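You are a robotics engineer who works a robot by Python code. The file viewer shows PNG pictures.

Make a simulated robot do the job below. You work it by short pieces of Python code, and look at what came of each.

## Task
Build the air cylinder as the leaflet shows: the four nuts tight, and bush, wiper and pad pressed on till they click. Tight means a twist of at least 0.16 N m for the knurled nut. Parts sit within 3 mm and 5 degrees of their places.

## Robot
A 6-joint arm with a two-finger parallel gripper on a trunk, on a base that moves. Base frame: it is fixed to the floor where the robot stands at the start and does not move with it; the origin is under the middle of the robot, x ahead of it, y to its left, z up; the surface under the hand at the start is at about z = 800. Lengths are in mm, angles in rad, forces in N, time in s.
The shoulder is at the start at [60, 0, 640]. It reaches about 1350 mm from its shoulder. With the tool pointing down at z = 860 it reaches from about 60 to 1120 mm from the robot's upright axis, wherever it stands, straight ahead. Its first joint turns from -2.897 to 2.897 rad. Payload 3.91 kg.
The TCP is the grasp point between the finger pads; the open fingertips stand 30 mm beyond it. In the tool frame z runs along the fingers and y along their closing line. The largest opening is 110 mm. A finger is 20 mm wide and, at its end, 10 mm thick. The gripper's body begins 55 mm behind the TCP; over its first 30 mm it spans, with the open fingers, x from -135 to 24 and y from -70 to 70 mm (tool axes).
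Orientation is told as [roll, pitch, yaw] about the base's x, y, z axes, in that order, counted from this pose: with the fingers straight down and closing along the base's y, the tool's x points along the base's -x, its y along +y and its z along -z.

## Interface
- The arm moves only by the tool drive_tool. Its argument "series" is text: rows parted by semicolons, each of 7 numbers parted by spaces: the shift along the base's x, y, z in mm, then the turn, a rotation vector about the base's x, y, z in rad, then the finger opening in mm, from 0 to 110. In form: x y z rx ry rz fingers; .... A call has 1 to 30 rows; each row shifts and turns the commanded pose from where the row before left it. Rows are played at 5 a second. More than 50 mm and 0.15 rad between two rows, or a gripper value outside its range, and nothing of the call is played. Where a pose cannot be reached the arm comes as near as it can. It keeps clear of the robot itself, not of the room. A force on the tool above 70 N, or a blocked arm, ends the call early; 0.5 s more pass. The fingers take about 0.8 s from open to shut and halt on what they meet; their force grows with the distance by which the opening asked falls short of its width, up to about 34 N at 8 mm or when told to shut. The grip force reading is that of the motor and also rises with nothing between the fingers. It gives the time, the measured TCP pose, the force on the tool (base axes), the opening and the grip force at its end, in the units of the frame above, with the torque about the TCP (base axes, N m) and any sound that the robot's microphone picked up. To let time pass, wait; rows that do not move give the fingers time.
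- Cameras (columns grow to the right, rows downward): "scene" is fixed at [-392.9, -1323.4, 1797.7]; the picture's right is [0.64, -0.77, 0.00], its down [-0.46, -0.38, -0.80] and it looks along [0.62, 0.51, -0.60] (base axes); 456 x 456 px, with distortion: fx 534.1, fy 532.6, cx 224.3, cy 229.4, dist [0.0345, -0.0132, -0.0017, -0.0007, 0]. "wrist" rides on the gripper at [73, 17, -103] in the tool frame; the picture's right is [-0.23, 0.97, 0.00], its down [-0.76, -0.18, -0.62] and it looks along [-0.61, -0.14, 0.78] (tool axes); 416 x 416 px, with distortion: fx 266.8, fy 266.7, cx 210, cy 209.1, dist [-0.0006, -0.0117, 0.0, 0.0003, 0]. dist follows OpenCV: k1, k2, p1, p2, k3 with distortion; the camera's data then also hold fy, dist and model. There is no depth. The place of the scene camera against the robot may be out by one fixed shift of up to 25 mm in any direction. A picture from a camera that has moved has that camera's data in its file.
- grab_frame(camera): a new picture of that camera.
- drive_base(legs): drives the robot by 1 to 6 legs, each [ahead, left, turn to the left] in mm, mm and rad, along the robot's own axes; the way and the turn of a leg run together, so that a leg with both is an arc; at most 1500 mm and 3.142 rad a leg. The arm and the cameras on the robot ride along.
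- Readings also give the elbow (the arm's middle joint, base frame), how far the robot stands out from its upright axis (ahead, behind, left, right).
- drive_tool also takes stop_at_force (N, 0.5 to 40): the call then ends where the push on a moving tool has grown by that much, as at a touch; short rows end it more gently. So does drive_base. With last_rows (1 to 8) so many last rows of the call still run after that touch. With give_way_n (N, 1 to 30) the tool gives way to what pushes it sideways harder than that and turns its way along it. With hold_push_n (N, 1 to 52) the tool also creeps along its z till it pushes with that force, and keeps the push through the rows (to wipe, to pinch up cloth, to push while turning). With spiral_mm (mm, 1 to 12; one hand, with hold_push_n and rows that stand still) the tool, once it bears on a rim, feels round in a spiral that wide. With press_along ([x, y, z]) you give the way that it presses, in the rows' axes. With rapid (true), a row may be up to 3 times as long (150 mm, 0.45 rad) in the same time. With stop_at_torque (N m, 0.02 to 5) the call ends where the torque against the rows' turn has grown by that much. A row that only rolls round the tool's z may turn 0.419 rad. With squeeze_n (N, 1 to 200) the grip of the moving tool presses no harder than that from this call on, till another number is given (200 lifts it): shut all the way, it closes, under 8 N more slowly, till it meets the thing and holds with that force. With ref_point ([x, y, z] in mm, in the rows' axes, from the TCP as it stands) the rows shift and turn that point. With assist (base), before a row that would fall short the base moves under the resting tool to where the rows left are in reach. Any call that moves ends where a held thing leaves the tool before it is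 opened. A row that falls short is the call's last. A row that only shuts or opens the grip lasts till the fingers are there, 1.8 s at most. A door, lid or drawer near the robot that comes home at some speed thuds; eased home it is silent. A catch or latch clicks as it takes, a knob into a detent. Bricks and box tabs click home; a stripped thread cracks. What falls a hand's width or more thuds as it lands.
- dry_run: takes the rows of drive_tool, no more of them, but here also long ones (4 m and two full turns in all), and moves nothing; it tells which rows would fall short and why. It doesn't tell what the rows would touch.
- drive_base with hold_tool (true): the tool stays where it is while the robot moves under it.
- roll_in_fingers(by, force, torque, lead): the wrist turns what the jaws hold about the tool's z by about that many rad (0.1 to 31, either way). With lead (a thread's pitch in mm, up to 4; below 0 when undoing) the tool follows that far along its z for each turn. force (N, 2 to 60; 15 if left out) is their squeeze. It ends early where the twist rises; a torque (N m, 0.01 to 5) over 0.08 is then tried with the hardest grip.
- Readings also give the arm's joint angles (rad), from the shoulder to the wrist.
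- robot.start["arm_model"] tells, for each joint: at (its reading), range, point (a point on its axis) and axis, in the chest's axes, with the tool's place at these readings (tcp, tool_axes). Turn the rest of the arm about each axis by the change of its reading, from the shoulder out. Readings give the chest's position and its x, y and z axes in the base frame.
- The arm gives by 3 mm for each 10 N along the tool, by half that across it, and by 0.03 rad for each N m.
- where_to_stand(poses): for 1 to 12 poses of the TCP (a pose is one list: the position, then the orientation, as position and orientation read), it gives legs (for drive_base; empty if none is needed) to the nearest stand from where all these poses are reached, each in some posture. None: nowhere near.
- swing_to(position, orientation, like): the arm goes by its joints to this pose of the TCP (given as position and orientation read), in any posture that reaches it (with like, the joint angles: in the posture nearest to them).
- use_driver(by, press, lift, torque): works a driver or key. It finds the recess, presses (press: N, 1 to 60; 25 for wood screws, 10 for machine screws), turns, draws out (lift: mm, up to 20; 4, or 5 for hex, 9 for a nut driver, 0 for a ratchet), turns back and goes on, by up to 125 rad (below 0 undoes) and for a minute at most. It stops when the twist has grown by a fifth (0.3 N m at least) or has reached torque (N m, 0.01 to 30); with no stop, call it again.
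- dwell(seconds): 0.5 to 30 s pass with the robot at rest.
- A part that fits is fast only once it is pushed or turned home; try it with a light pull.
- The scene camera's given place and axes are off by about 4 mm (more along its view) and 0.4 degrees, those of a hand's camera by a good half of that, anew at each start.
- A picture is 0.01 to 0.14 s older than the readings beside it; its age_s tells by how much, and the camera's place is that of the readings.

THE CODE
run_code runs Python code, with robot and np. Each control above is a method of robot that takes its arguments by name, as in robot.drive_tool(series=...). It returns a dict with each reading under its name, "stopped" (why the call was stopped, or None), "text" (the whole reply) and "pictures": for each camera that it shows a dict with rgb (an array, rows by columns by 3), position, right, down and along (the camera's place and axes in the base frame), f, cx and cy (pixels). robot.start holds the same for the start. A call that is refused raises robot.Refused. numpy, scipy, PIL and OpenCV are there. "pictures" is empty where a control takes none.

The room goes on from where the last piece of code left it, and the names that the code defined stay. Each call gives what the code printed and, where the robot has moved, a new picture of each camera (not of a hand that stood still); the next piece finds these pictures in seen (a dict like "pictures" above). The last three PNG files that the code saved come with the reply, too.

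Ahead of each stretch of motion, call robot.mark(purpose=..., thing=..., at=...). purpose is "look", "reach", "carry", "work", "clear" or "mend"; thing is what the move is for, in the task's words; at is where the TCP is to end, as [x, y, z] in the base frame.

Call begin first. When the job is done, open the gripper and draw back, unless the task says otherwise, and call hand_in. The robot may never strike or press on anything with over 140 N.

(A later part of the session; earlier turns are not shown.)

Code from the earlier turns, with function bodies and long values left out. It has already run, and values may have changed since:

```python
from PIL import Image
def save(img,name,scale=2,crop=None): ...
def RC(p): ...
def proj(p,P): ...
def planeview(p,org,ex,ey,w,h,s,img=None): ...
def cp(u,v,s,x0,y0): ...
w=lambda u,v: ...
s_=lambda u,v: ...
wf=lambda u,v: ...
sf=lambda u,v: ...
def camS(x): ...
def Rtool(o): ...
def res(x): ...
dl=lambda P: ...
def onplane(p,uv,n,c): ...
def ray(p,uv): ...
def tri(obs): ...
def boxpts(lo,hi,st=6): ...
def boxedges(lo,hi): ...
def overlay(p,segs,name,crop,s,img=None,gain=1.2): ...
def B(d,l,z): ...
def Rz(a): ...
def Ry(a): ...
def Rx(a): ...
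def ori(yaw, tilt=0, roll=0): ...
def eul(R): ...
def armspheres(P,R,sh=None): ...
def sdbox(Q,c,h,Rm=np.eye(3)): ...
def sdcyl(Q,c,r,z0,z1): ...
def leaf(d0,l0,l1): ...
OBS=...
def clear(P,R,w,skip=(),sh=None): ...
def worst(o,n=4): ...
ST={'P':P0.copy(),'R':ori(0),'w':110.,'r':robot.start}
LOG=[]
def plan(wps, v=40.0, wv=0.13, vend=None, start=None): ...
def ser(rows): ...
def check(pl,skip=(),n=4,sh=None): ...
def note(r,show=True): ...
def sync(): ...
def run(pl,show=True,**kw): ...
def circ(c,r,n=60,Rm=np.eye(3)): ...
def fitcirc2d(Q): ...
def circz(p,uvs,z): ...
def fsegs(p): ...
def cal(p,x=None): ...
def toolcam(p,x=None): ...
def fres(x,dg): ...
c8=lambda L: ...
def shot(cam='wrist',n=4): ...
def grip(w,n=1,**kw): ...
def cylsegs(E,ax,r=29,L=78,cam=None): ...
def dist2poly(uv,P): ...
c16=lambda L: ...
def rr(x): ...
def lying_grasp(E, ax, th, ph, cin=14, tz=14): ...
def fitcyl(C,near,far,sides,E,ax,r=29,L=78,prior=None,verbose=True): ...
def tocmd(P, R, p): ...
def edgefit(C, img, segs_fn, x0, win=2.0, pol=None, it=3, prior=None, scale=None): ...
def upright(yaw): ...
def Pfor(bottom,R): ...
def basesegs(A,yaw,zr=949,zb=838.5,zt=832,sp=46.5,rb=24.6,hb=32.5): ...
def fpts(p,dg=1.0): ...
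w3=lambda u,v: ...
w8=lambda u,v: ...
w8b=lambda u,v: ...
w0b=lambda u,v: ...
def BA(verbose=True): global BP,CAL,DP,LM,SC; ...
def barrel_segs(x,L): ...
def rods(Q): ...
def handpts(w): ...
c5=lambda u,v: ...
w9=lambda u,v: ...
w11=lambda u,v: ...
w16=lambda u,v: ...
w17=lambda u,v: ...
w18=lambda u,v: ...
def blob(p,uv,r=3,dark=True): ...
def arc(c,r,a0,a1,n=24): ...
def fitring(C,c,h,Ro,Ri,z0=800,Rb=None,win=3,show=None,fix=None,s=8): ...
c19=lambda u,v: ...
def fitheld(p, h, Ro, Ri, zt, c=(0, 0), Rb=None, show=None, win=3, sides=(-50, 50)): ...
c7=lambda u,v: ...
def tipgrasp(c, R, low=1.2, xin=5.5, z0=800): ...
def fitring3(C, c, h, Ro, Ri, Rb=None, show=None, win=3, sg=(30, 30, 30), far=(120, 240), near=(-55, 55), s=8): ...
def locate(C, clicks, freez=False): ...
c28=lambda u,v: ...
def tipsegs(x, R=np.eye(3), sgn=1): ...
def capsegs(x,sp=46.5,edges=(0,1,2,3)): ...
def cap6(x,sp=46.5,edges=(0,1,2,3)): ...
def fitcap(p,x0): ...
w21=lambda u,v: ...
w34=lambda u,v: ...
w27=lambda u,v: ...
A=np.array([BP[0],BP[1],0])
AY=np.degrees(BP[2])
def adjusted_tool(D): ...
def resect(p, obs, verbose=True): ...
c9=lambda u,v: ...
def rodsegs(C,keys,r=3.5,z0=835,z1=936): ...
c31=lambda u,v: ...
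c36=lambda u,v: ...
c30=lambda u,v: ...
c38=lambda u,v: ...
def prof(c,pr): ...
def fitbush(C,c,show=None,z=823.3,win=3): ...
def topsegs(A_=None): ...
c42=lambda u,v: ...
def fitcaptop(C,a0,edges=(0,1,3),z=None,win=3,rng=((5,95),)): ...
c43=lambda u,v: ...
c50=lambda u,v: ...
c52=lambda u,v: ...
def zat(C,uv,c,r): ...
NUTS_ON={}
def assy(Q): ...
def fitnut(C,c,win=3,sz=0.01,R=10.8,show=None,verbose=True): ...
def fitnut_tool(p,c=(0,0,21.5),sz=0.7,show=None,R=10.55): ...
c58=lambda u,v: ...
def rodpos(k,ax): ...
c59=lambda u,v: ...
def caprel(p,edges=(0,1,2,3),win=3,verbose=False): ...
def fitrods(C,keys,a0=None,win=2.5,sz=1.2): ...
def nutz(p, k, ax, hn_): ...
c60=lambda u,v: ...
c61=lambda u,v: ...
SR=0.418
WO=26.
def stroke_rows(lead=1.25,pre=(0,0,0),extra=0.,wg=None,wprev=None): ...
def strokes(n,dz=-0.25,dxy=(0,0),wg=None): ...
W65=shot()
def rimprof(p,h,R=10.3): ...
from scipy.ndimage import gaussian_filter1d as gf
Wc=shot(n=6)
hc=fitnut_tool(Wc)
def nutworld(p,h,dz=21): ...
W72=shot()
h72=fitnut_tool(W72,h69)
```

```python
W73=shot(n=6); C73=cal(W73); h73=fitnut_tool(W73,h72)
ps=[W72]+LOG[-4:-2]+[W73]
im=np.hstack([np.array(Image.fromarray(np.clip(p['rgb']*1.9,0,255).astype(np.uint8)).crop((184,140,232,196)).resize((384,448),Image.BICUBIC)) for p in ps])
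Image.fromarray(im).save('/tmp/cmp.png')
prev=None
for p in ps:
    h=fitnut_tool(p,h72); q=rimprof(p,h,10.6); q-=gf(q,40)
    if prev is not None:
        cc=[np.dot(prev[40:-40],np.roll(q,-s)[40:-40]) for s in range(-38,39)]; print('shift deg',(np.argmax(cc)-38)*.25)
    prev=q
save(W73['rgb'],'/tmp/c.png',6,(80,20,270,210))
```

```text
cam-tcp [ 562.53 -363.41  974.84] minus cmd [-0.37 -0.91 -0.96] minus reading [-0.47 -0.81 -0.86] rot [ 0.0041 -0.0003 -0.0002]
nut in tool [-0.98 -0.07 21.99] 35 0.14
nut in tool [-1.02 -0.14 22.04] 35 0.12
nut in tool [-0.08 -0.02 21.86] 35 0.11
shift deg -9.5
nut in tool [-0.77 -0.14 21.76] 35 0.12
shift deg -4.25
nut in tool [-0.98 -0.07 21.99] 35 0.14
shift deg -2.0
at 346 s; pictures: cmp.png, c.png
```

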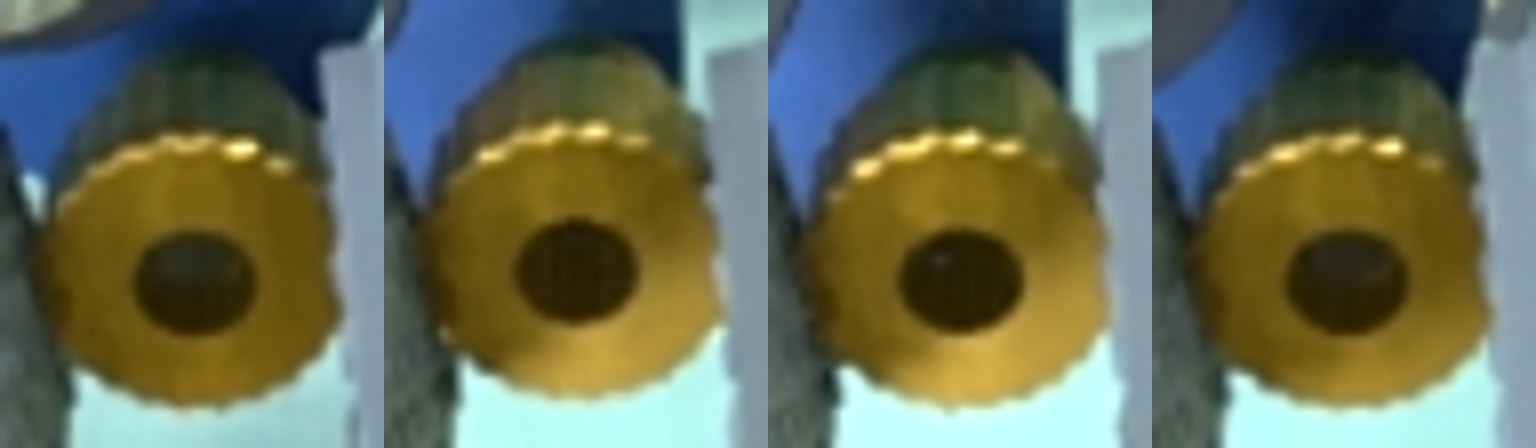

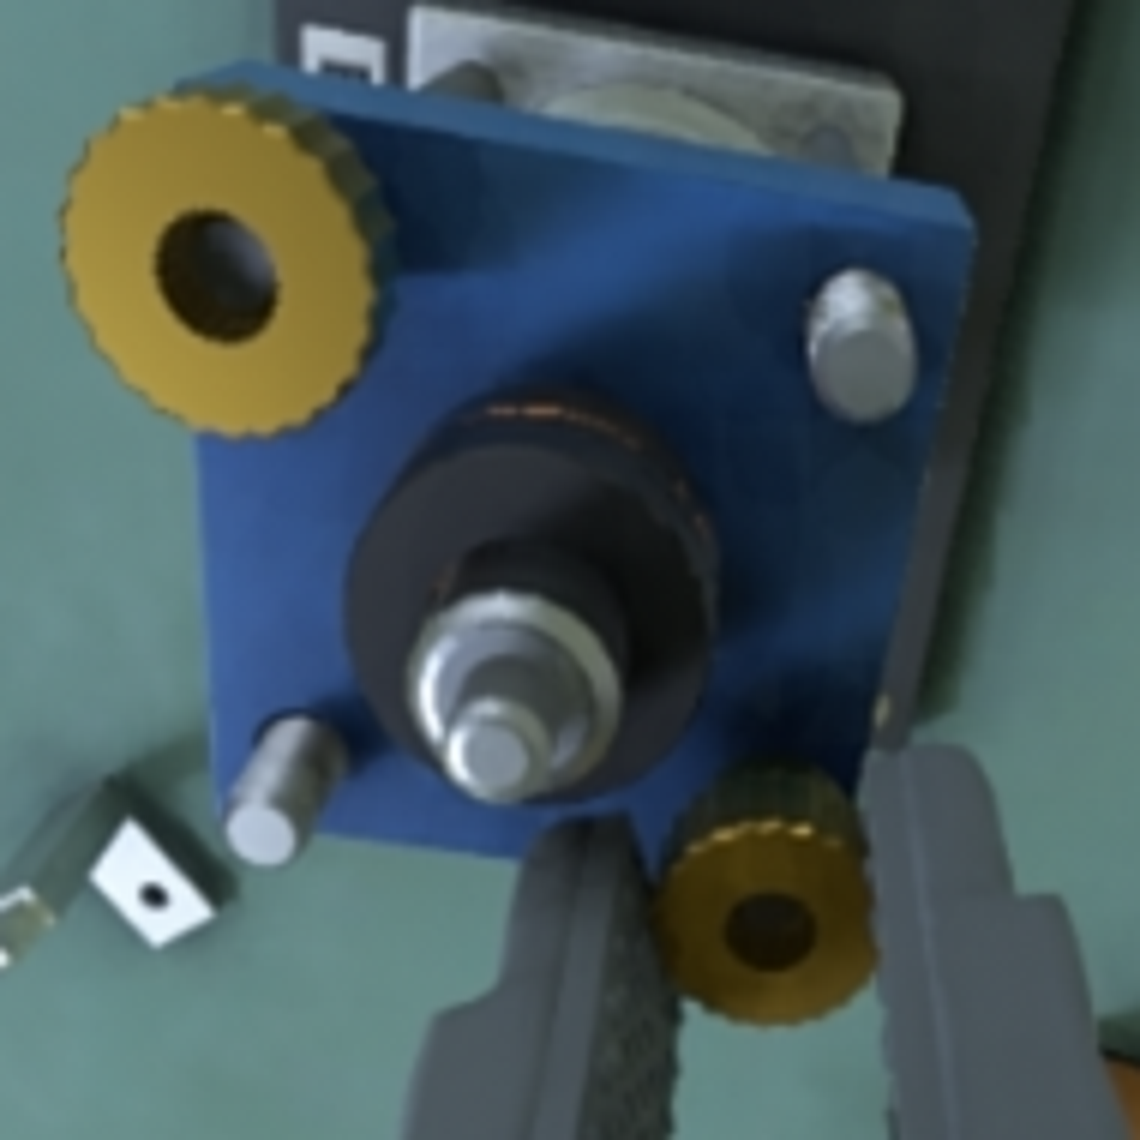

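```python
r=run([[0,0,0,0,0,-0.012,12]]*3+[[0,0,0,0,0,0,12]]*2)
W74=shot(n=6); h74=fitnut_tool(W74,h73); q=rimprof(W74,h74,10.6); q-=gf(q,40)
cc=[np.dot(prev[40:-40],np.roll(q,-s)[40:-40]) for s in range(-25,26)]; print('shift deg',(np.argmax(cc)-25)*.25); prev=q
```

```text
t 347.1 P [563.0, -362.6, 975.7] o [0.005, 0.006, -1.611] F [-1.1, 1.4, 1.5] M [0.1, -0.03, 0.08] w 20.3 g 32.8 | stop: None {'mean force': [-0.45, 1.87, 1.41], "joints allow a turn about the tool's z of": [1.92, -3.84]}
   meas-cmd [ 0.1 -0.1 -0.1] [ 0.0029 -0.0031 -0.007 ]
   cam-tcp [ 562.96 -363.4   975.78] minus cmd [ 0.06 -0.9  -0.02] minus reading [-0.04 -0.8   0.08] rot [ 0.0034 -0.0015 -0.0069]
nut in tool [-0.85 -0.04 21.86] 35 0.11
shift deg -0.75
at 347 s; pictures: scene, wrist
```

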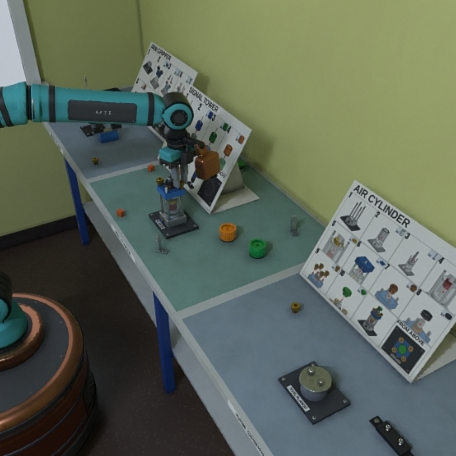

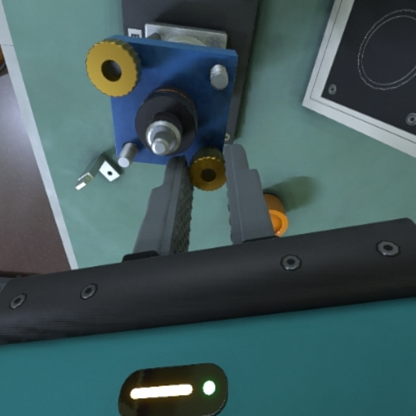

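```python
print([k for k in robot.start])
r=run([[0,0,0,0,0,-0.035,12]]*5+[[0,0,0,0,0,0,12]]*2,stop_at_torque=0.18)
print(r['text'])
W75=shot(n=6); C75=cal(W75); h75=fitnut_tool(W75,h73); q=rimprof(W75,h75,10.6); q-=gf(q,40)
cc=[np.dot(prev[40:-40],np.roll(q,-s)[40:-40]) for s in range(-25,26)]; print('shift deg',(np.argmax(cc)-25)*.25); prev=q
save(W75['rgb'],'/tmp/c.png',6,(60,20,250,210))
```

```text
['stopped', 'text', 't', 'position', 'orientation', 'force', 'moment', 'gripper_width', 'grasp_force', 'joint angles', 'elbow', 'robot x, y, heading', 'stands out', 'chest position', 'chest axes', 'pictures', 'arm_model']
t 348.6 P [563.1, -362.7, 975.7] o [0.003, 0.006, -1.775] F [0.9, 3.7, 0.6] M [0.03, -0.02, 0.16] w 20.3 g 32.6 | stop: None {'mean force': [1.59, 3.48, 1.49], "joints allow a turn about the tool's z of": [1.745, -4.014]}
   meas-cmd [ 0.2 -0.2 -0.1] [ 0.0027 -0.0016  0.004 ]
t: 348.6
position: [563.1, -362.7, 975.7]
orientation: [0.003, 0.006, -1.775]
force: [0.9, 3.7, 0.6]
mean force: [1.59, 3.48, 1.49]
moment: [0.03, -0.02, 0.16]
gripper_width: 20.3
grasp_force: 32.6
joint angles: [0.628, 0.04, 0.0, 1.7, 0.009, 1.4, 1.145]
elbow: [113.6, -38.4, 1229.7]
joints allow a turn about the tool's z of: [1.745, -4.014]
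robot x, y, heading: [-3.1, 0.1, -0.001]
stands out: [625.0, 305.0, 305.0, 505.0]
chest position: [62.8, -0.8, 639.4]
chest axes: [[1.0, 0.0001, -0.0028], [-0.0001, 1.0, 0.001], [0.0028, -0.001, 1.0]]
   cam-tcp [ 561.67 -363.33  975.59] minus cmd [-1.23 -0.83 -0.21] minus reading [-1.43 -0.63 -0.11] rot [ 0.0052 -0.0001  0.0021]
nut in tool [-0.83 -0.03 21.87] 35 0.1
shift deg -0.5
at 349 s; pictures: scene, wrist, c.png
```

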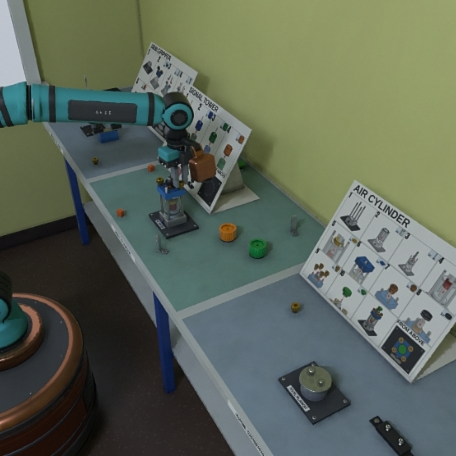

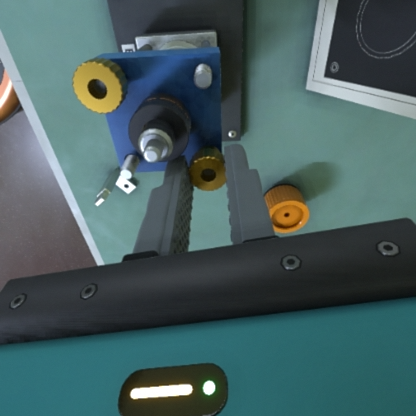

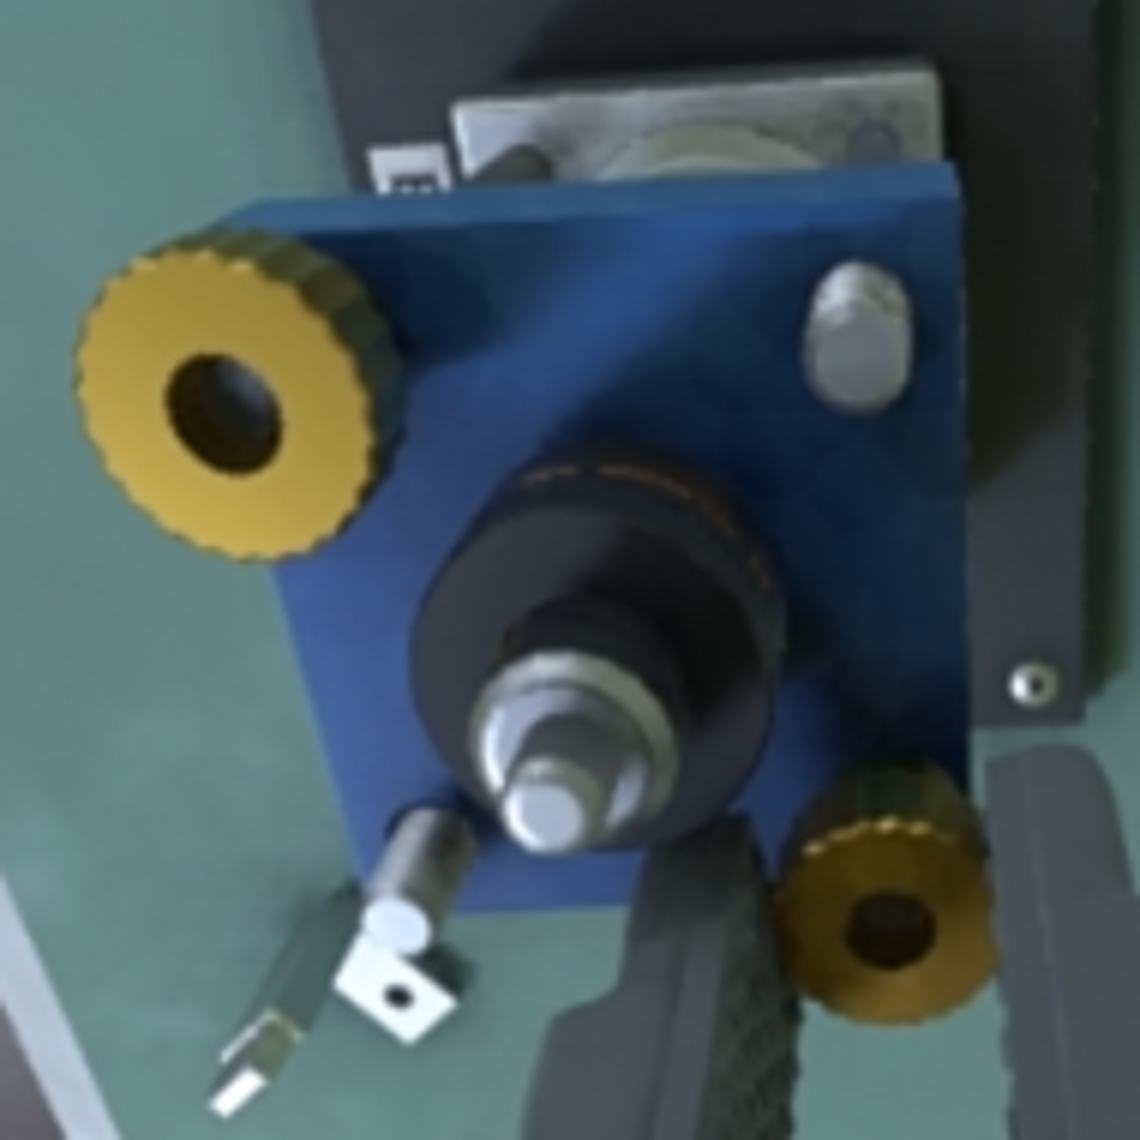

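```python
robot.mark(purpose='work',thing='knurled nut 2',at=[562.7,-363,976])
r=run([[-0.3,-0.5,0,0,0,0,WO]]+[[0,0,0,0,0,SR,WO]]*2+[[0,0,0,0,0,0,WO],[0,0,0,0,0,0,12]])
r=run([[0,0,0,0,0,-0.04,12]]*8+[[0,0,0,0,0,0,12]]*2,stop_at_torque=0.27)
print(r['text'])
```

```text
t 351.4 P [563.0, -363.1, 975.6] o [0.005, 0.0, -0.947] F [1.5, 2.8, 1.3] M [-0.02, -0.01, 0.02] w 20.8 g 28.8 | stop: None {'mean force': [1.09, 0.78, 0.64], "joints allow a turn about the tool's z of": [2.618, -3.316]}
   meas-cmd [ 0.4 -0.1 -0.2] [-0.0007 -0.0042 -0.004 ]
t 354.3 P [563.4, -364.0, 975.1] o [0.01, 0.005, -1.262] F [2.7, 1.6, 1.0] M [0.02, -0.02, 0.04] w 20.6 g 27.9 | stop: None {'mean force': [2.42, 2.11, 1.04], "joints allow a turn about the tool's z of": [2.269, -3.665]}
   meas-cmd [ 0.8 -1.  -0.7] [ 0.0043 -0.007   0.001 ]
t: 354.3
position: [563.4, -364.0, 975.1]
orientation: [0.01, 0.005, -1.262]
force: [2.7, 1.6, 1.0]
mean force: [2.42, 2.11, 1.04]
moment: [0.02, -0.02, 0.04]
gripper_width: 20.6
grasp_force: 27.9
joint angles: [0.63, 0.04, 0.0, 1.7, 0.01, 1.398, 0.63]
elbow: [116.9, -42.0, 1227.3]
joints allow a turn about the tool's z of: [2.269, -3.665]
robot x, y, heading: [-3.1, 0.1, -0.001]
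stands out: [636.0, 305.0, 305.0, 506.0]
chest position: [62.9, -0.9, 639.4]
chest axes: [[1.0, 0.0, -0.003], [0.0, 1.0, 0.0012], [0.003, -0.0012, 1.0]]
at 354 s; pictures: scene, wrist
```

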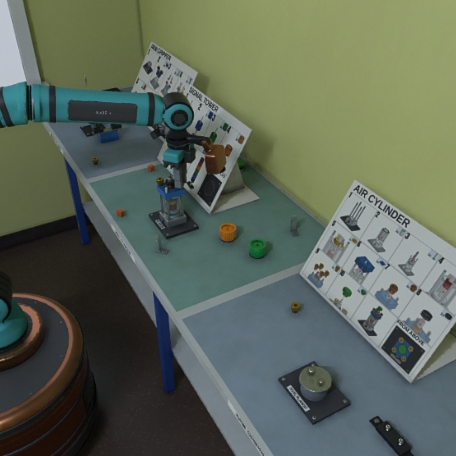

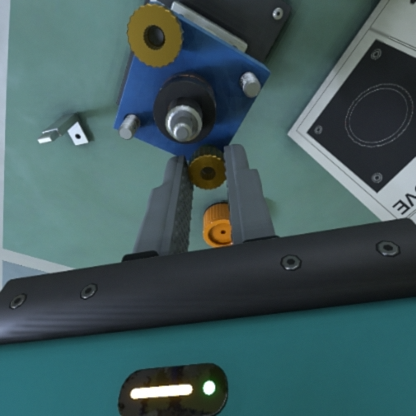

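```python
W76=shot(n=8); C76=cal(W76); h76=fitnut_tool(W76,h73,show='/tmp/n.png')
save(W76['rgb'],'/tmp/c.png',6,(105,0,290,200))
S76=shot('scene',8); u=proj(S76,np.r_[A[:2],945])[0].astype(int); save(np.clip(S76['rgb']*1.3,0,255).astype(np.uint8),'/tmp/s.png',14,(u[0]-35,u[1]-30,u[0]+35,u[1]+40))
```

```text
cam-tcp [ 562.75 -364.33  974.85] minus cmd [ 0.15 -1.33 -0.95] minus reading [-0.65 -0.33 -0.25] rot [ 0.0057 -0.0039 -0.0001]
nut in tool [ 0.27 -0.1  21.87] 35 0.1
at 354 s; pictures: n.png, c.png, s.png
```

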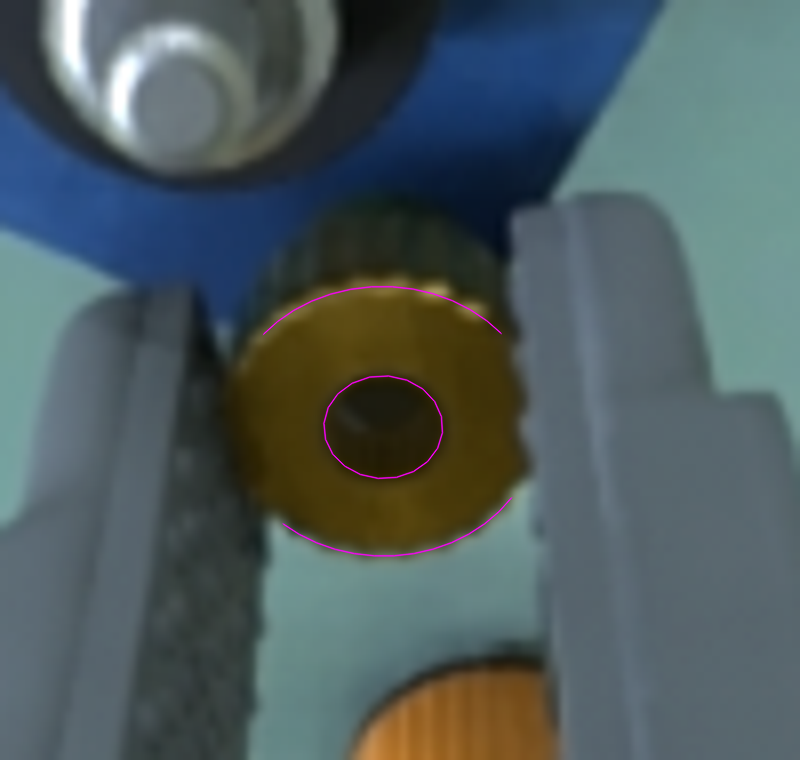

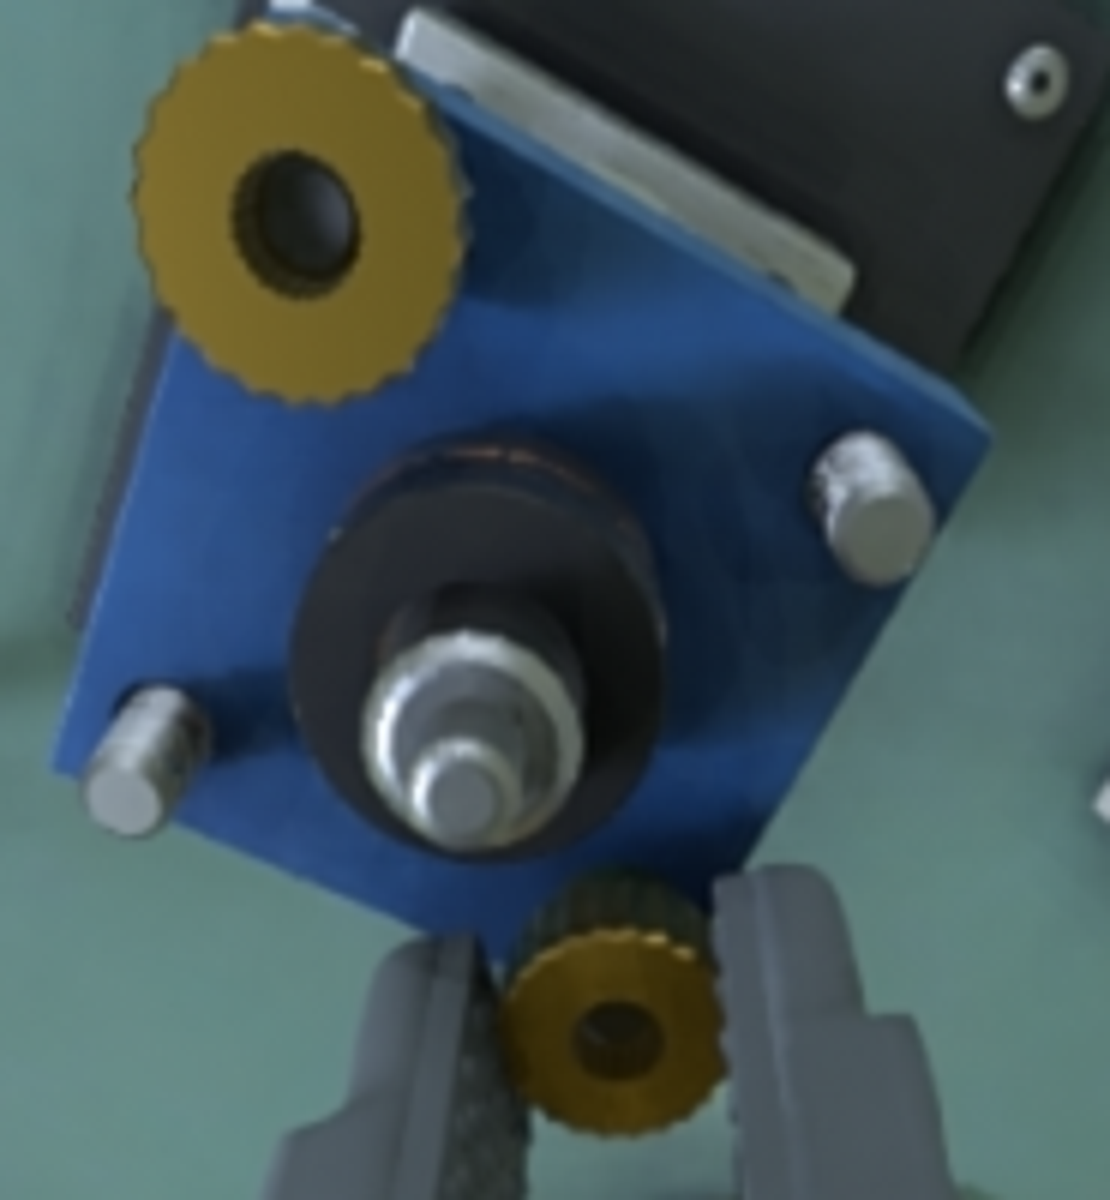

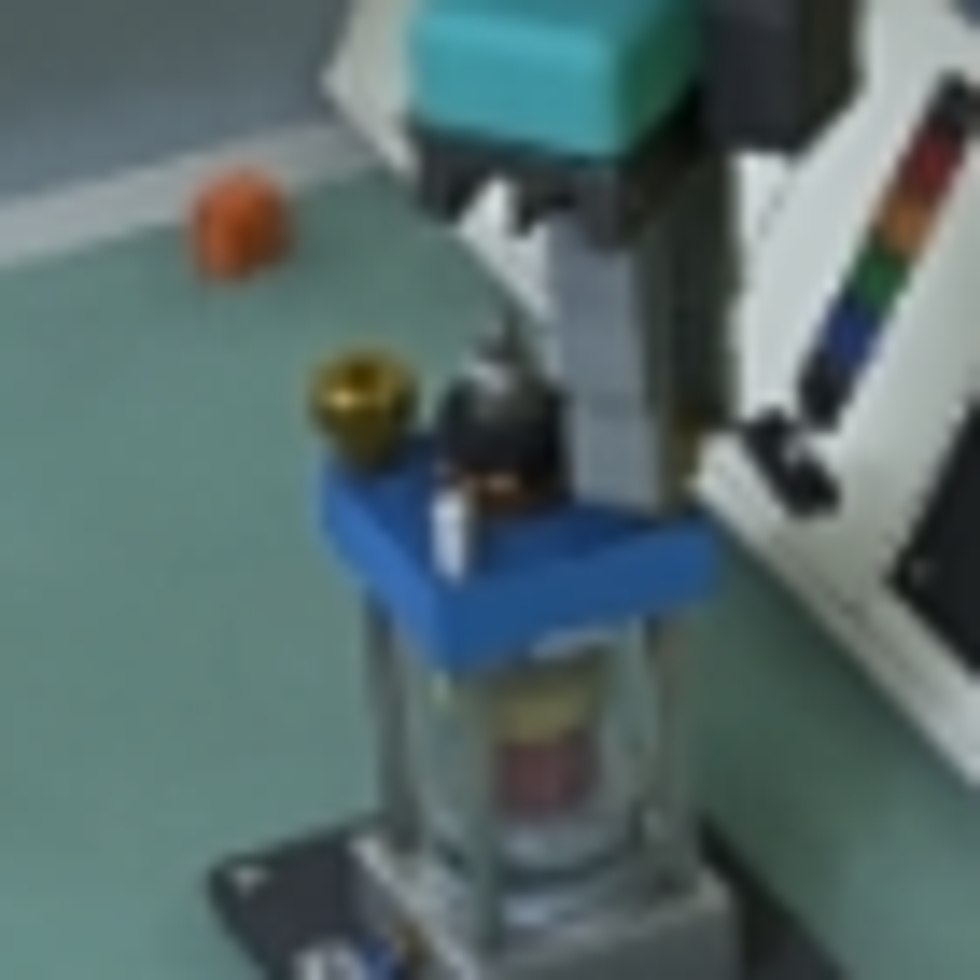

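```python
from scipy.ndimage import map_coordinates
def holeview(p,h,g=3.0):
    T=toolcam(p); xs=np.linspace(6,-6,240); ys=np.linspace(-6,6,240); X,Y=np.meshgrid(xs,ys,indexing='ij')
    uv=proj(T,np.c_[h[0]+X.ravel(),h[1]+Y.ravel(),np.full(X.size,h[2])])
    im=np.stack([map_coordinates(p['rgb'][...,c].astype(float),[uv[:,1],uv[:,0]],order=3) for c in range(3)],1).reshape(240,240,3)
    return im
ims=[holeview(W65,fitnut_tool(W65)),holeview(Wc,hc),holeview(W72,h72),holeview(W75,h75),holeview(W76,h76)]
Image.fromarray(np.clip(np.hstack(ims)*3,0,255).astype(np.uint8)).save('/tmp/cmp.png')
for im in ims:
    b=im[:,105:135,2].mean(1); print(np.round(b[70:170:6]).astype(int))
cl={'FR':cp(124,803,6,105,0),'BL':cp(884,541,6,105,0)}
for fz in (False,True):
    ax=locate(C76,cl,fz); print(nutz(W76,'BR',ax,h76))
xf=fitnut(C76,np.r_[rodpos('FL',ax)[:2],953.9],sz=2,R=10.55); print(rodpos('FL',ax))
```

```text
nut in tool [ 1.2   0.19 21.15] 33 0.14
[16 17 17 17 17 16 16 15 14 13 11  9  8  7  7  7  7]
[17 18 18 18 17 17 16 15 13 11 10  8  7  6  6  5  5]
[14 15 15 14 14 13 12 11  9  6  5  3  3  3  3  2  2]
[16 16 16 16 16 16 15 14 11  8  6  4  3  2  2  2  1]
[13 14 14 13 13 12 12 11 10 10 10  9  8  7  6  6  5]
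axis [ 549.54 -333.49   -0.  ] off [-0.17 -0.63] res [-0.2  0.5  0.2 -0.3]
(np.float64(953.4023502143971), np.float64(0.06888593545711283))
axis [ 549.52 -333.64   -0.53] off [-0.18 -0.78] res [ 0.1  0.3 -0.1 -0.3]
(np.float64(953.676449523393), np.float64(0.04445724943194072))
nut [ 536.51 -303.08  954.48   10.58    4.2 ] 39 0.19
[ 536.32824472 -303.48264211  948.76597437]
at 354 s; pictures: cmp.png
```

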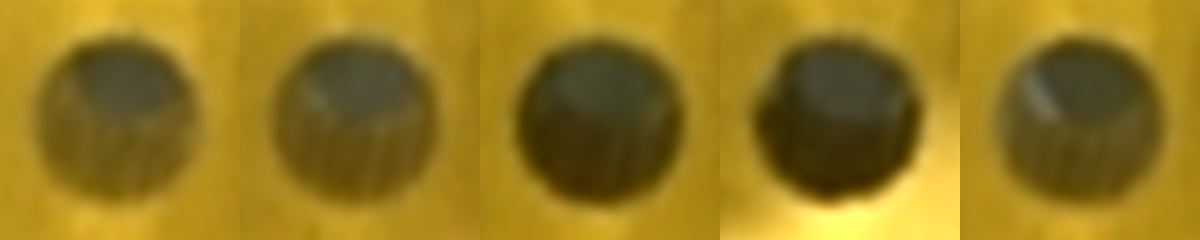

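```python
hA=h76; pA=rimprof(W76,h76,10.6); pA-=gf(pA,40)
r=run([[0,0,0,0,0,-0.03,12]]*16+[[0,0,0,0,0,0,12]]*2,stop_at_torque=0.17)
print(r['text'])
W77=shot(n=6); h77=fitnut_tool(W77,h76); q=rimprof(W77,h77,10.6); q-=gf(q,40)
cc=[np.dot(pA[40:-40],np.roll(q,-s)[40:-40]) for s in range(-30,31)]; print('shift deg',(np.argmax(cc)-30)*.25)
```

```text
t 356.6 P [563.4, -363.7, 975.1] o [0.003, 0.005, -1.426] F [-2.0, 0.4, 2.3] M [-0.05, -0.03, -0.07] w 20.6 g 28.5 | stop: stopped in row 6: the torque grew by the amount asked; the commanded pose is now the measured one {"joints allow a turn about the tool's z of": [2.094, -3.665], 'stopped in row 6': 'the torque grew by the amount asked; the commanded pose is now the measured one'}
   meas-cmd [0. 0. 0.] [0. 0. 0.]
t: 356.6
position: [563.4, -363.7, 975.1]
orientation: [0.003, 0.005, -1.426]
force: [-2.0, 0.4, 2.3]
moment: [-0.05, -0.03, -0.07]
gripper_width: 20.6
grasp_force: 28.5
joint angles: [0.628, 0.04, 0.0, 1.7, 0.007, 1.4, 0.796]
elbow: [116.9, -42.0, 1227.3]
joints allow a turn about the tool's z of: [2.094, -3.665]
robot x, y, heading: [-3.1, 0.1, -0.001]
stands out: [625.0, 305.0, 305.0, 505.0]
chest position: [62.6, -1.0, 639.4]
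chest axes: [[1.0, 0.0, -0.0026], [0.0, 1.0, 0.0012], [0.0026, -0.0012, 1.0]]
stopped in row 6: the torque grew by the amount asked; the commanded pose is now the measured one
   cam-tcp [ 561.81 -363.09  975.37] minus cmd [-1.59  0.61  0.27] minus reading [-1.59  0.61  0.27] rot [0.0016 0.0016 0.0002]
nut in tool [ 0.01 -0.09 21.73] 35 0.1
shift deg -7.5
at 357 s; pictures: scene, wrist
```

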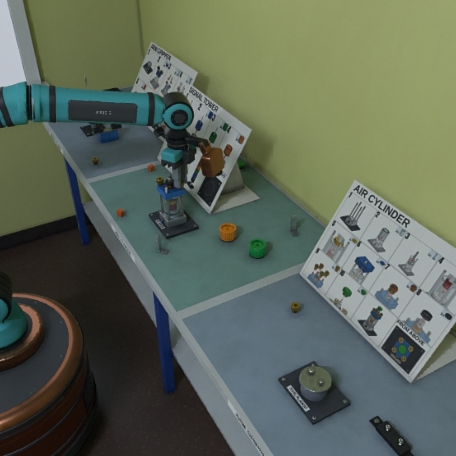

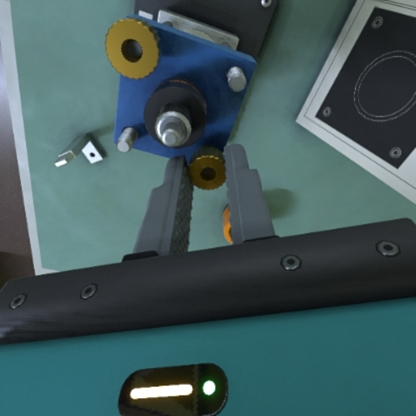

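```python
def rimr(C,img,c,ang,R=10.55,frame=np.eye(3)):
    rs=np.linspace(R-1.8,R+1.8,37); out=[]
    f=img.astype(float); y=(f[...,0]-f[...,2])/(f.sum(2)/3+25)
    for a in ang:
        P=c+np.outer(rs,frame@np.array([np.cos(a),np.sin(a),0])); uv=proj(C,P); v=map_coordinates(y,[uv[:,1],uv[:,0]],order=3)
        i_,o_=v[:5].mean(),v[-5:].mean(); out.append(rs[0]+(rs[-1]-rs[0])*np.mean((v-o_)/(i_-o_)))
    return np.array(out)
ang=np.radians(np.arange(0,360,1.)); rr=rimr(C76,W76['rgb'],xf[:3],ang); F=np.abs(np.fft.rfft(rr-rr.mean()))/180; print([(k,round(F[k],3)) for k in np.argsort(-F)[:5]])
NT=int(np.argmax(F[12:])+12)
def phase(p):
    import io,contextlib
    with contextlib.redirect_stdout(io.StringIO()): h=fitnut_tool(p,(0,0,21.8))
    a=np.radians(np.arange(135,232,1.)); r_=rimr(toolcam(p),p['rgb'],h,a)
    M=np.c_[np.ones_like(a),np.cos(a),np.sin(a),np.cos(2*a),np.sin(2*a),np.cos(NT*a),np.sin(NT*a)]; co=np.linalg.lstsq(M,r_,rcond=None)[0]
    ph=np.degrees(np.arctan2(co[-1],co[-2]))/NT; d=p['Rt']@np.array([-1,0,0.]); yaw=np.degrees(np.arctan2(d[1],d[0]))
    return round(yaw,1),'in hand',round(ph%(360/NT),1),'in world',round((yaw-ph)%(360/NT),1),'amp',round(np.hypot(co[-1],co[-2]),2),'x',h[0].round(2),p['w']
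for n in ['W65','Wa','Wb','Wc','W69','W70','W72','W73','W74','W75','W76','W77']: print(n,phase(globals()[n]))
```

```text
[(np.int64(1), np.float64(0.252)), (np.int64(2), np.float64(0.15)), (np.int64(3), np.float64(0.11)), (np.int64(24), np.float64(0.087)), (np.int64(4), np.float64(0.06))]
W65 (np.float64(-70.5), 'in hand', np.float64(14.9), 'in world', np.float64(4.6), 'amp', np.float64(0.03), 'x', np.float64(1.11), 21.1)
Wa (np.float64(-75.7), 'in hand', np.float64(12.8), 'in world', np.float64(1.5), 'amp', np.float64(0.01), 'x', np.float64(0.29), 20.4)
Wb (np.float64(-77.4), 'in hand', np.float64(10.5), 'in world', np.float64(2.1), 'amp', np.float64(0.01), 'x', np.float64(0.34), 20.4)
Wc (np.float64(-82.2), 'in hand', np.float64(10.8), 'in world', np.float64(11.9), 'amp', np.float64(0.02), 'x', np.float64(0.47), 20.4)
W69 (np.float64(-30.3), 'in hand', np.float64(6.8), 'in world', np.float64(7.9), 'amp', np.float64(0.04), 'x', np.float64(-0.09), 20.6)
W70 (np.float64(-102.0), 'in hand', np.float64(8.0), 'in world', np.float64(10.0), 'amp', np.float64(0.04), 'x', np.float64(-0.0), 20.6)
W72 (np.float64(-71.9), 'in hand', np.float64(2.8), 'in world', np.float64(0.2), 'amp', np.float64(0.05), 'x', np.float64(-0.94), 20.8)
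W73 (np.float64(-89.8), 'in hand', np.float64(1.8), 'in world', np.float64(13.3), 'amp', np.float64(0.05), 'x', np.float64(-0.84), 20.3)
W74 (np.float64(-92.3), 'in hand', np.float64(1.2), 'in world', np.float64(11.5), 'amp', np.float64(0.04), 'x', np.float64(-0.83), 20.3)
W75 (np.float64(-101.8), 'in hand', np.float64(14.9), 'in world', np.float64(3.3), 'amp', np.float64(0.04), 'x', np.float64(-0.72), 20.3)
W76 (np.float64(-72.4), 'in hand', np.float64(4.0), 'in world', np.float64(13.7), 'amp', np.float64(0.05), 'x', np.float64(0.4), 20.6)
W77 (np.float64(-81.7), 'in hand', np.float64(12.2), 'in world', np.float64(11.1), 'amp', np.float64(0.04), 'x', np.float64(0.02), 20.6)
at 357 s; pictures: none, as the robot has not moved
```

```python
robot.mark(purpose='work',thing='knurled nut 2',at=[563,-363.5,975.5])
for i in range(6):
    r=run([[0,0,0,0,0,-0.012,0]]*3+[[0,0,0,0,0,0,0]])
    p=shot(n=8); print(phase(p))
    if r['moment'][2]>=0.25: break
```

```text
t 357.5 P [563.5, -363.8, 975.0] o [0.002, 0.008, -1.443] F [-3.2, 0.7, 0.0] M [0.0, 0.06, 0.25] w 20.6 g 27.6 | stop: None {"joints allow a turn about the tool's z of": [2.094, -3.84]}
   meas-cmd [ 0.1 -0.1 -0.1] [0.0029 0.0013 0.019 ]
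   cam-tcp [ 561.73 -364.58  974.24] minus cmd [-1.67 -0.88 -0.86] minus reading [-1.77 -0.78 -0.76] rot [0.0024 0.0041 0.0158]
(np.float64(-82.9), 'in hand', np.float64(11.4), 'in world', np.float64(10.7), 'amp', np.float64(0.05), 'x', np.float64(0.15), 20.6)
at 358 s; pictures: scene, wrist
```

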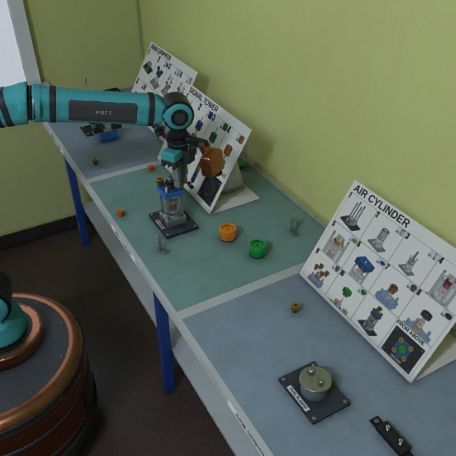

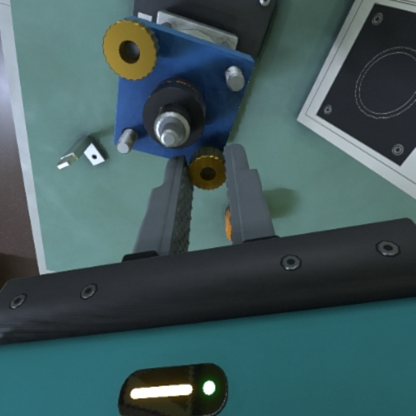

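```python
NUTS_ON['BR']=953.9
nC=np.array([638,147,820.7]); RS=ori(AY+45+36-180)
P0=ST['P'].copy()
pl=plan([(P0+[0,0,24],None,30),(P0+[3,14,48],None,34),(np.array([575,-250,1022.]),ori(-92),38),(np.array([615,10,960.]),ori(-110),38),(np.r_[nC[:2],886],RS,38)],v=[22,30,42,47,42],start=(ST['P'],ST['R'],28))
check(pl)
print(robot.dry_run(series=ser(list(pl['rows'])))['text'])
```

```text
16 rows; clear [('assy/fing', 3.1), ('table/fing', 56.0), ('assy/body', 66.4), ('assy/box', 93.9)]
every row is in reach
at 358 s; pictures: scene, wrist
```

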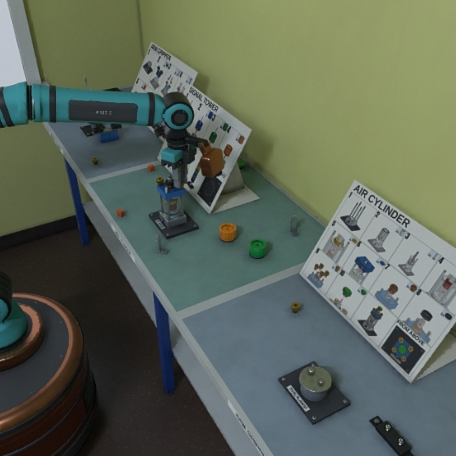

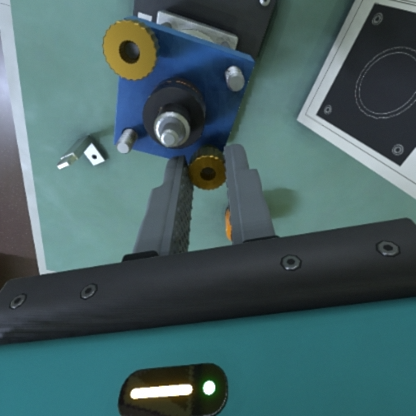

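```python
robot.mark(purpose='clear',thing='knurled nut 2',at=(P0+[3,14,48]).round(1).tolist())
grip(28)
robot.mark(purpose='reach',thing='knurled nut 3',at=[638,147,886])
r=run(pl)
W78=shot(); C78=cal(W78); x=fitnut(C78,nC,win=5,show='/tmp/n.png')
```

```text
t 358.3 P [563.7, -363.7, 975.5] o [0.005, 0.002, -1.454] F [0.3, 0.7, -0.1] M [0.0, -0.04, 0.02] w 28.8 g 0.1 | stop: None {'mean force': [-0.8, 0.14, -0.33], "joints allow a turn about the tool's z of": [2.094, -3.84]}
   meas-cmd [0.3 0.  0.4] [-0.0028 -0.0023  0.008 ]
t 362.8 P [636.7, 147.3, 886.9] o [-0.003, -0.001, -2.094] F [0.8, -0.7, -1.3] M [-0.02, 0.01, -0.03] w 37.4 g 0.0 | stop: None {"joints allow a turn about the tool's z of": [0.524, -5.236]}
   meas-cmd [-1.3  0.3  0.9] [0.0006 0.0031 0.0068]
   cam-tcp [638.08 146.82 885.83] minus cmd [ 0.08 -0.18 -0.17] minus reading [ 1.38 -0.48 -1.07] rot [-0.0008  0.0017  0.0063]
nut [637.73 146.   820.7   10.37   4.06] 39 0.0
at 363 s; pictures: scene, wrist, n.png
```

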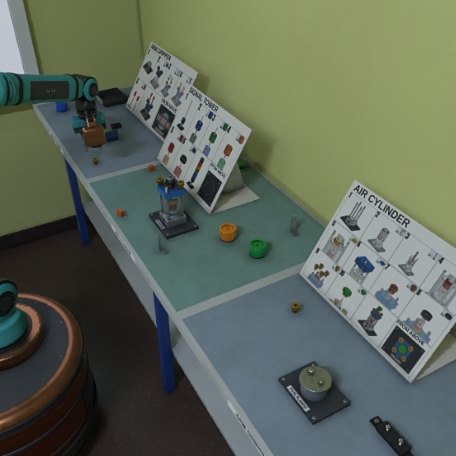

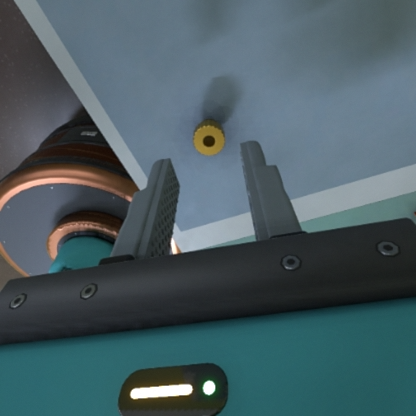

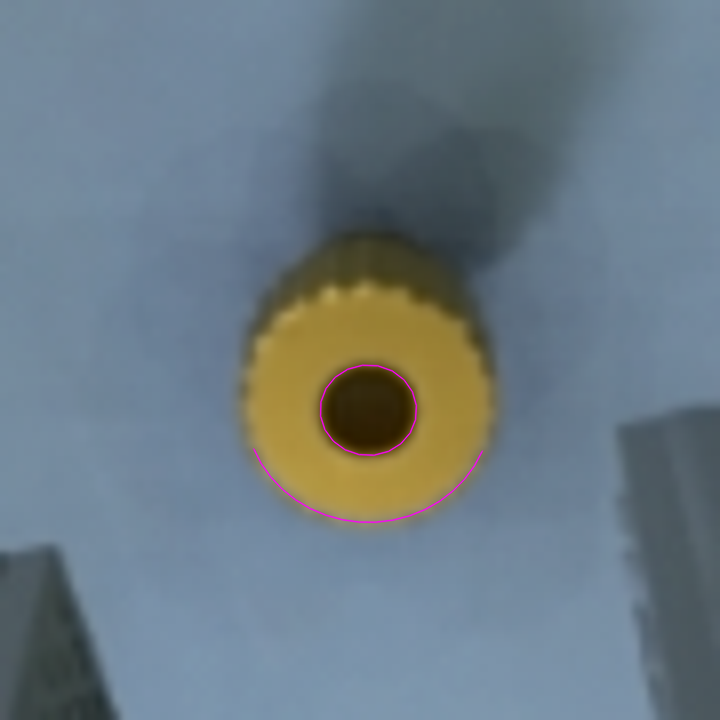

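```python
G=np.array([x[0]-0.1,x[1]-0.1,842.3])
robot.mark(purpose='reach',thing='knurled nut 3',at=G.round(1).tolist())
r=run(plan([(G,None,30)],v=18))
r=grip(0)
W79=shot(); h79=fitnut_tool(W79,(0,0,22),show='/tmp/n.png')
tb=LM['rodBL']; P0=ST['P'].copy()
pl=plan([(P0+[-1,-3,40],None,0),(np.array([612,-60,990.]),None,0),(np.array([586,-265,1032.]),RS,0),(np.r_[tb[:2],1030],RS,0),(np.r_[tb[:2],1014],RS,0)],v=[28,47,44,28,14])
q=dict(pl); q['W']=np.full(len(pl['W']),20.7); check(q)
print(min(OBS['assy']((Q+[0,0,-43])[None])[0] for Q in pl['Q']))
```

```text
t 363.9 P [637.7, 146.9, 844.6] o [-0.005, -0.003, -2.092] F [0.6, -0.2, 0.7] M [-0.01, 0.0, -0.02] w 30.5 g 0.1 | stop: None {"joints allow a turn about the tool's z of": [0.524, -5.236]}
   meas-cmd [0.07 1.   2.3 ] [-0.0001  0.0058  0.0088]
t 364.5 P [637.7, 146.5, 844.1] o [-0.005, -0.006, -2.092] F [-0.5, 0.5, 0.3] M [0.0, 0.0, -0.01] w 20.6 g 34.1 | stop: None {'mean force': [-0.03, -0.01, -0.24], "joints allow a turn about the tool's z of": [0.524, -5.236]}
   meas-cmd [0.07 0.6  1.8 ] [-0.0027  0.0073  0.0088]
   cam-tcp [637.03 146.18 843.02] minus cmd [-0.6   0.29  0.72] minus reading [-0.67 -0.32 -1.08] rot [-0.0004  0.0059  0.0079]
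nut in tool [ 0.   -0.08 22.27] 35 0.1
19 rows; clear [('assy/fing', 16.1), ('table/fing', 24.2), ('minigrip/cam', 88.4), ('assy/body', 95.0)]
22.0
at 365 s; pictures: scene, wrist, n.png
```

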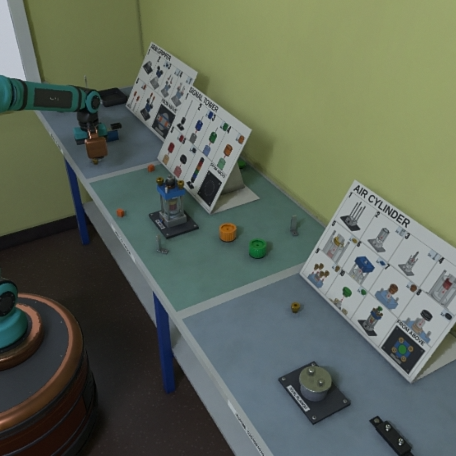

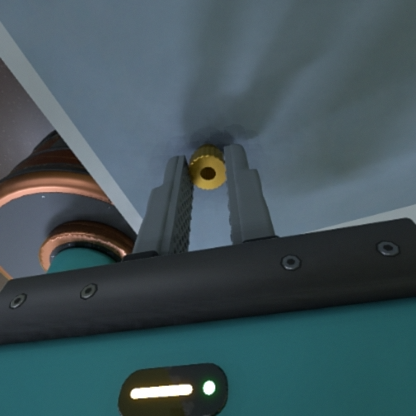

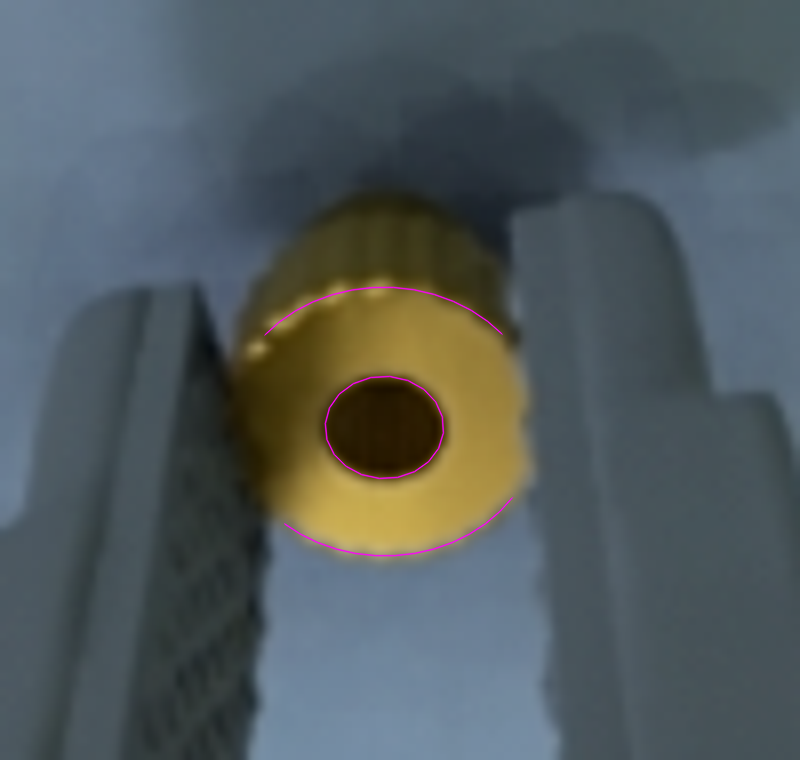

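```python
robot.mark(purpose='carry',thing='knurled nut 3',at=[tb[0],tb[1],1014])
r=run(pl)
W80=shot(); C80=cal(W80); h80=fitnut_tool(W80,h79)
overlay(C80,topsegs(),'/tmp/o.png',(120,100,300,260),6)
save(W80['rgb'],'/tmp/c.png',6,(120,100,300,260))
```

```text
t 369.6 P [580.0, -319.2, 1015.3] o [0.001, -0.005, -2.092] F [0.2, 0.1, -0.6] M [-0.03, -0.02, 0.02] w 20.6 g 33.7 | stop: None {"joints allow a turn about the tool's z of": [1.396, -4.538]}
   meas-cmd [0.14 0.46 1.3 ] [-0.0048  0.0016  0.0088]
   cam-tcp [ 579.58 -319.24 1013.87] minus cmd [-0.28  0.42 -0.13] minus reading [-0.42 -0.04 -1.43] rot [-0.0016 -0.0004  0.0079]
nut in tool [ 0.17 -0.04 21.95] 35 0.11
at 370 s; pictures: scene, wrist, o.png, c.png
```

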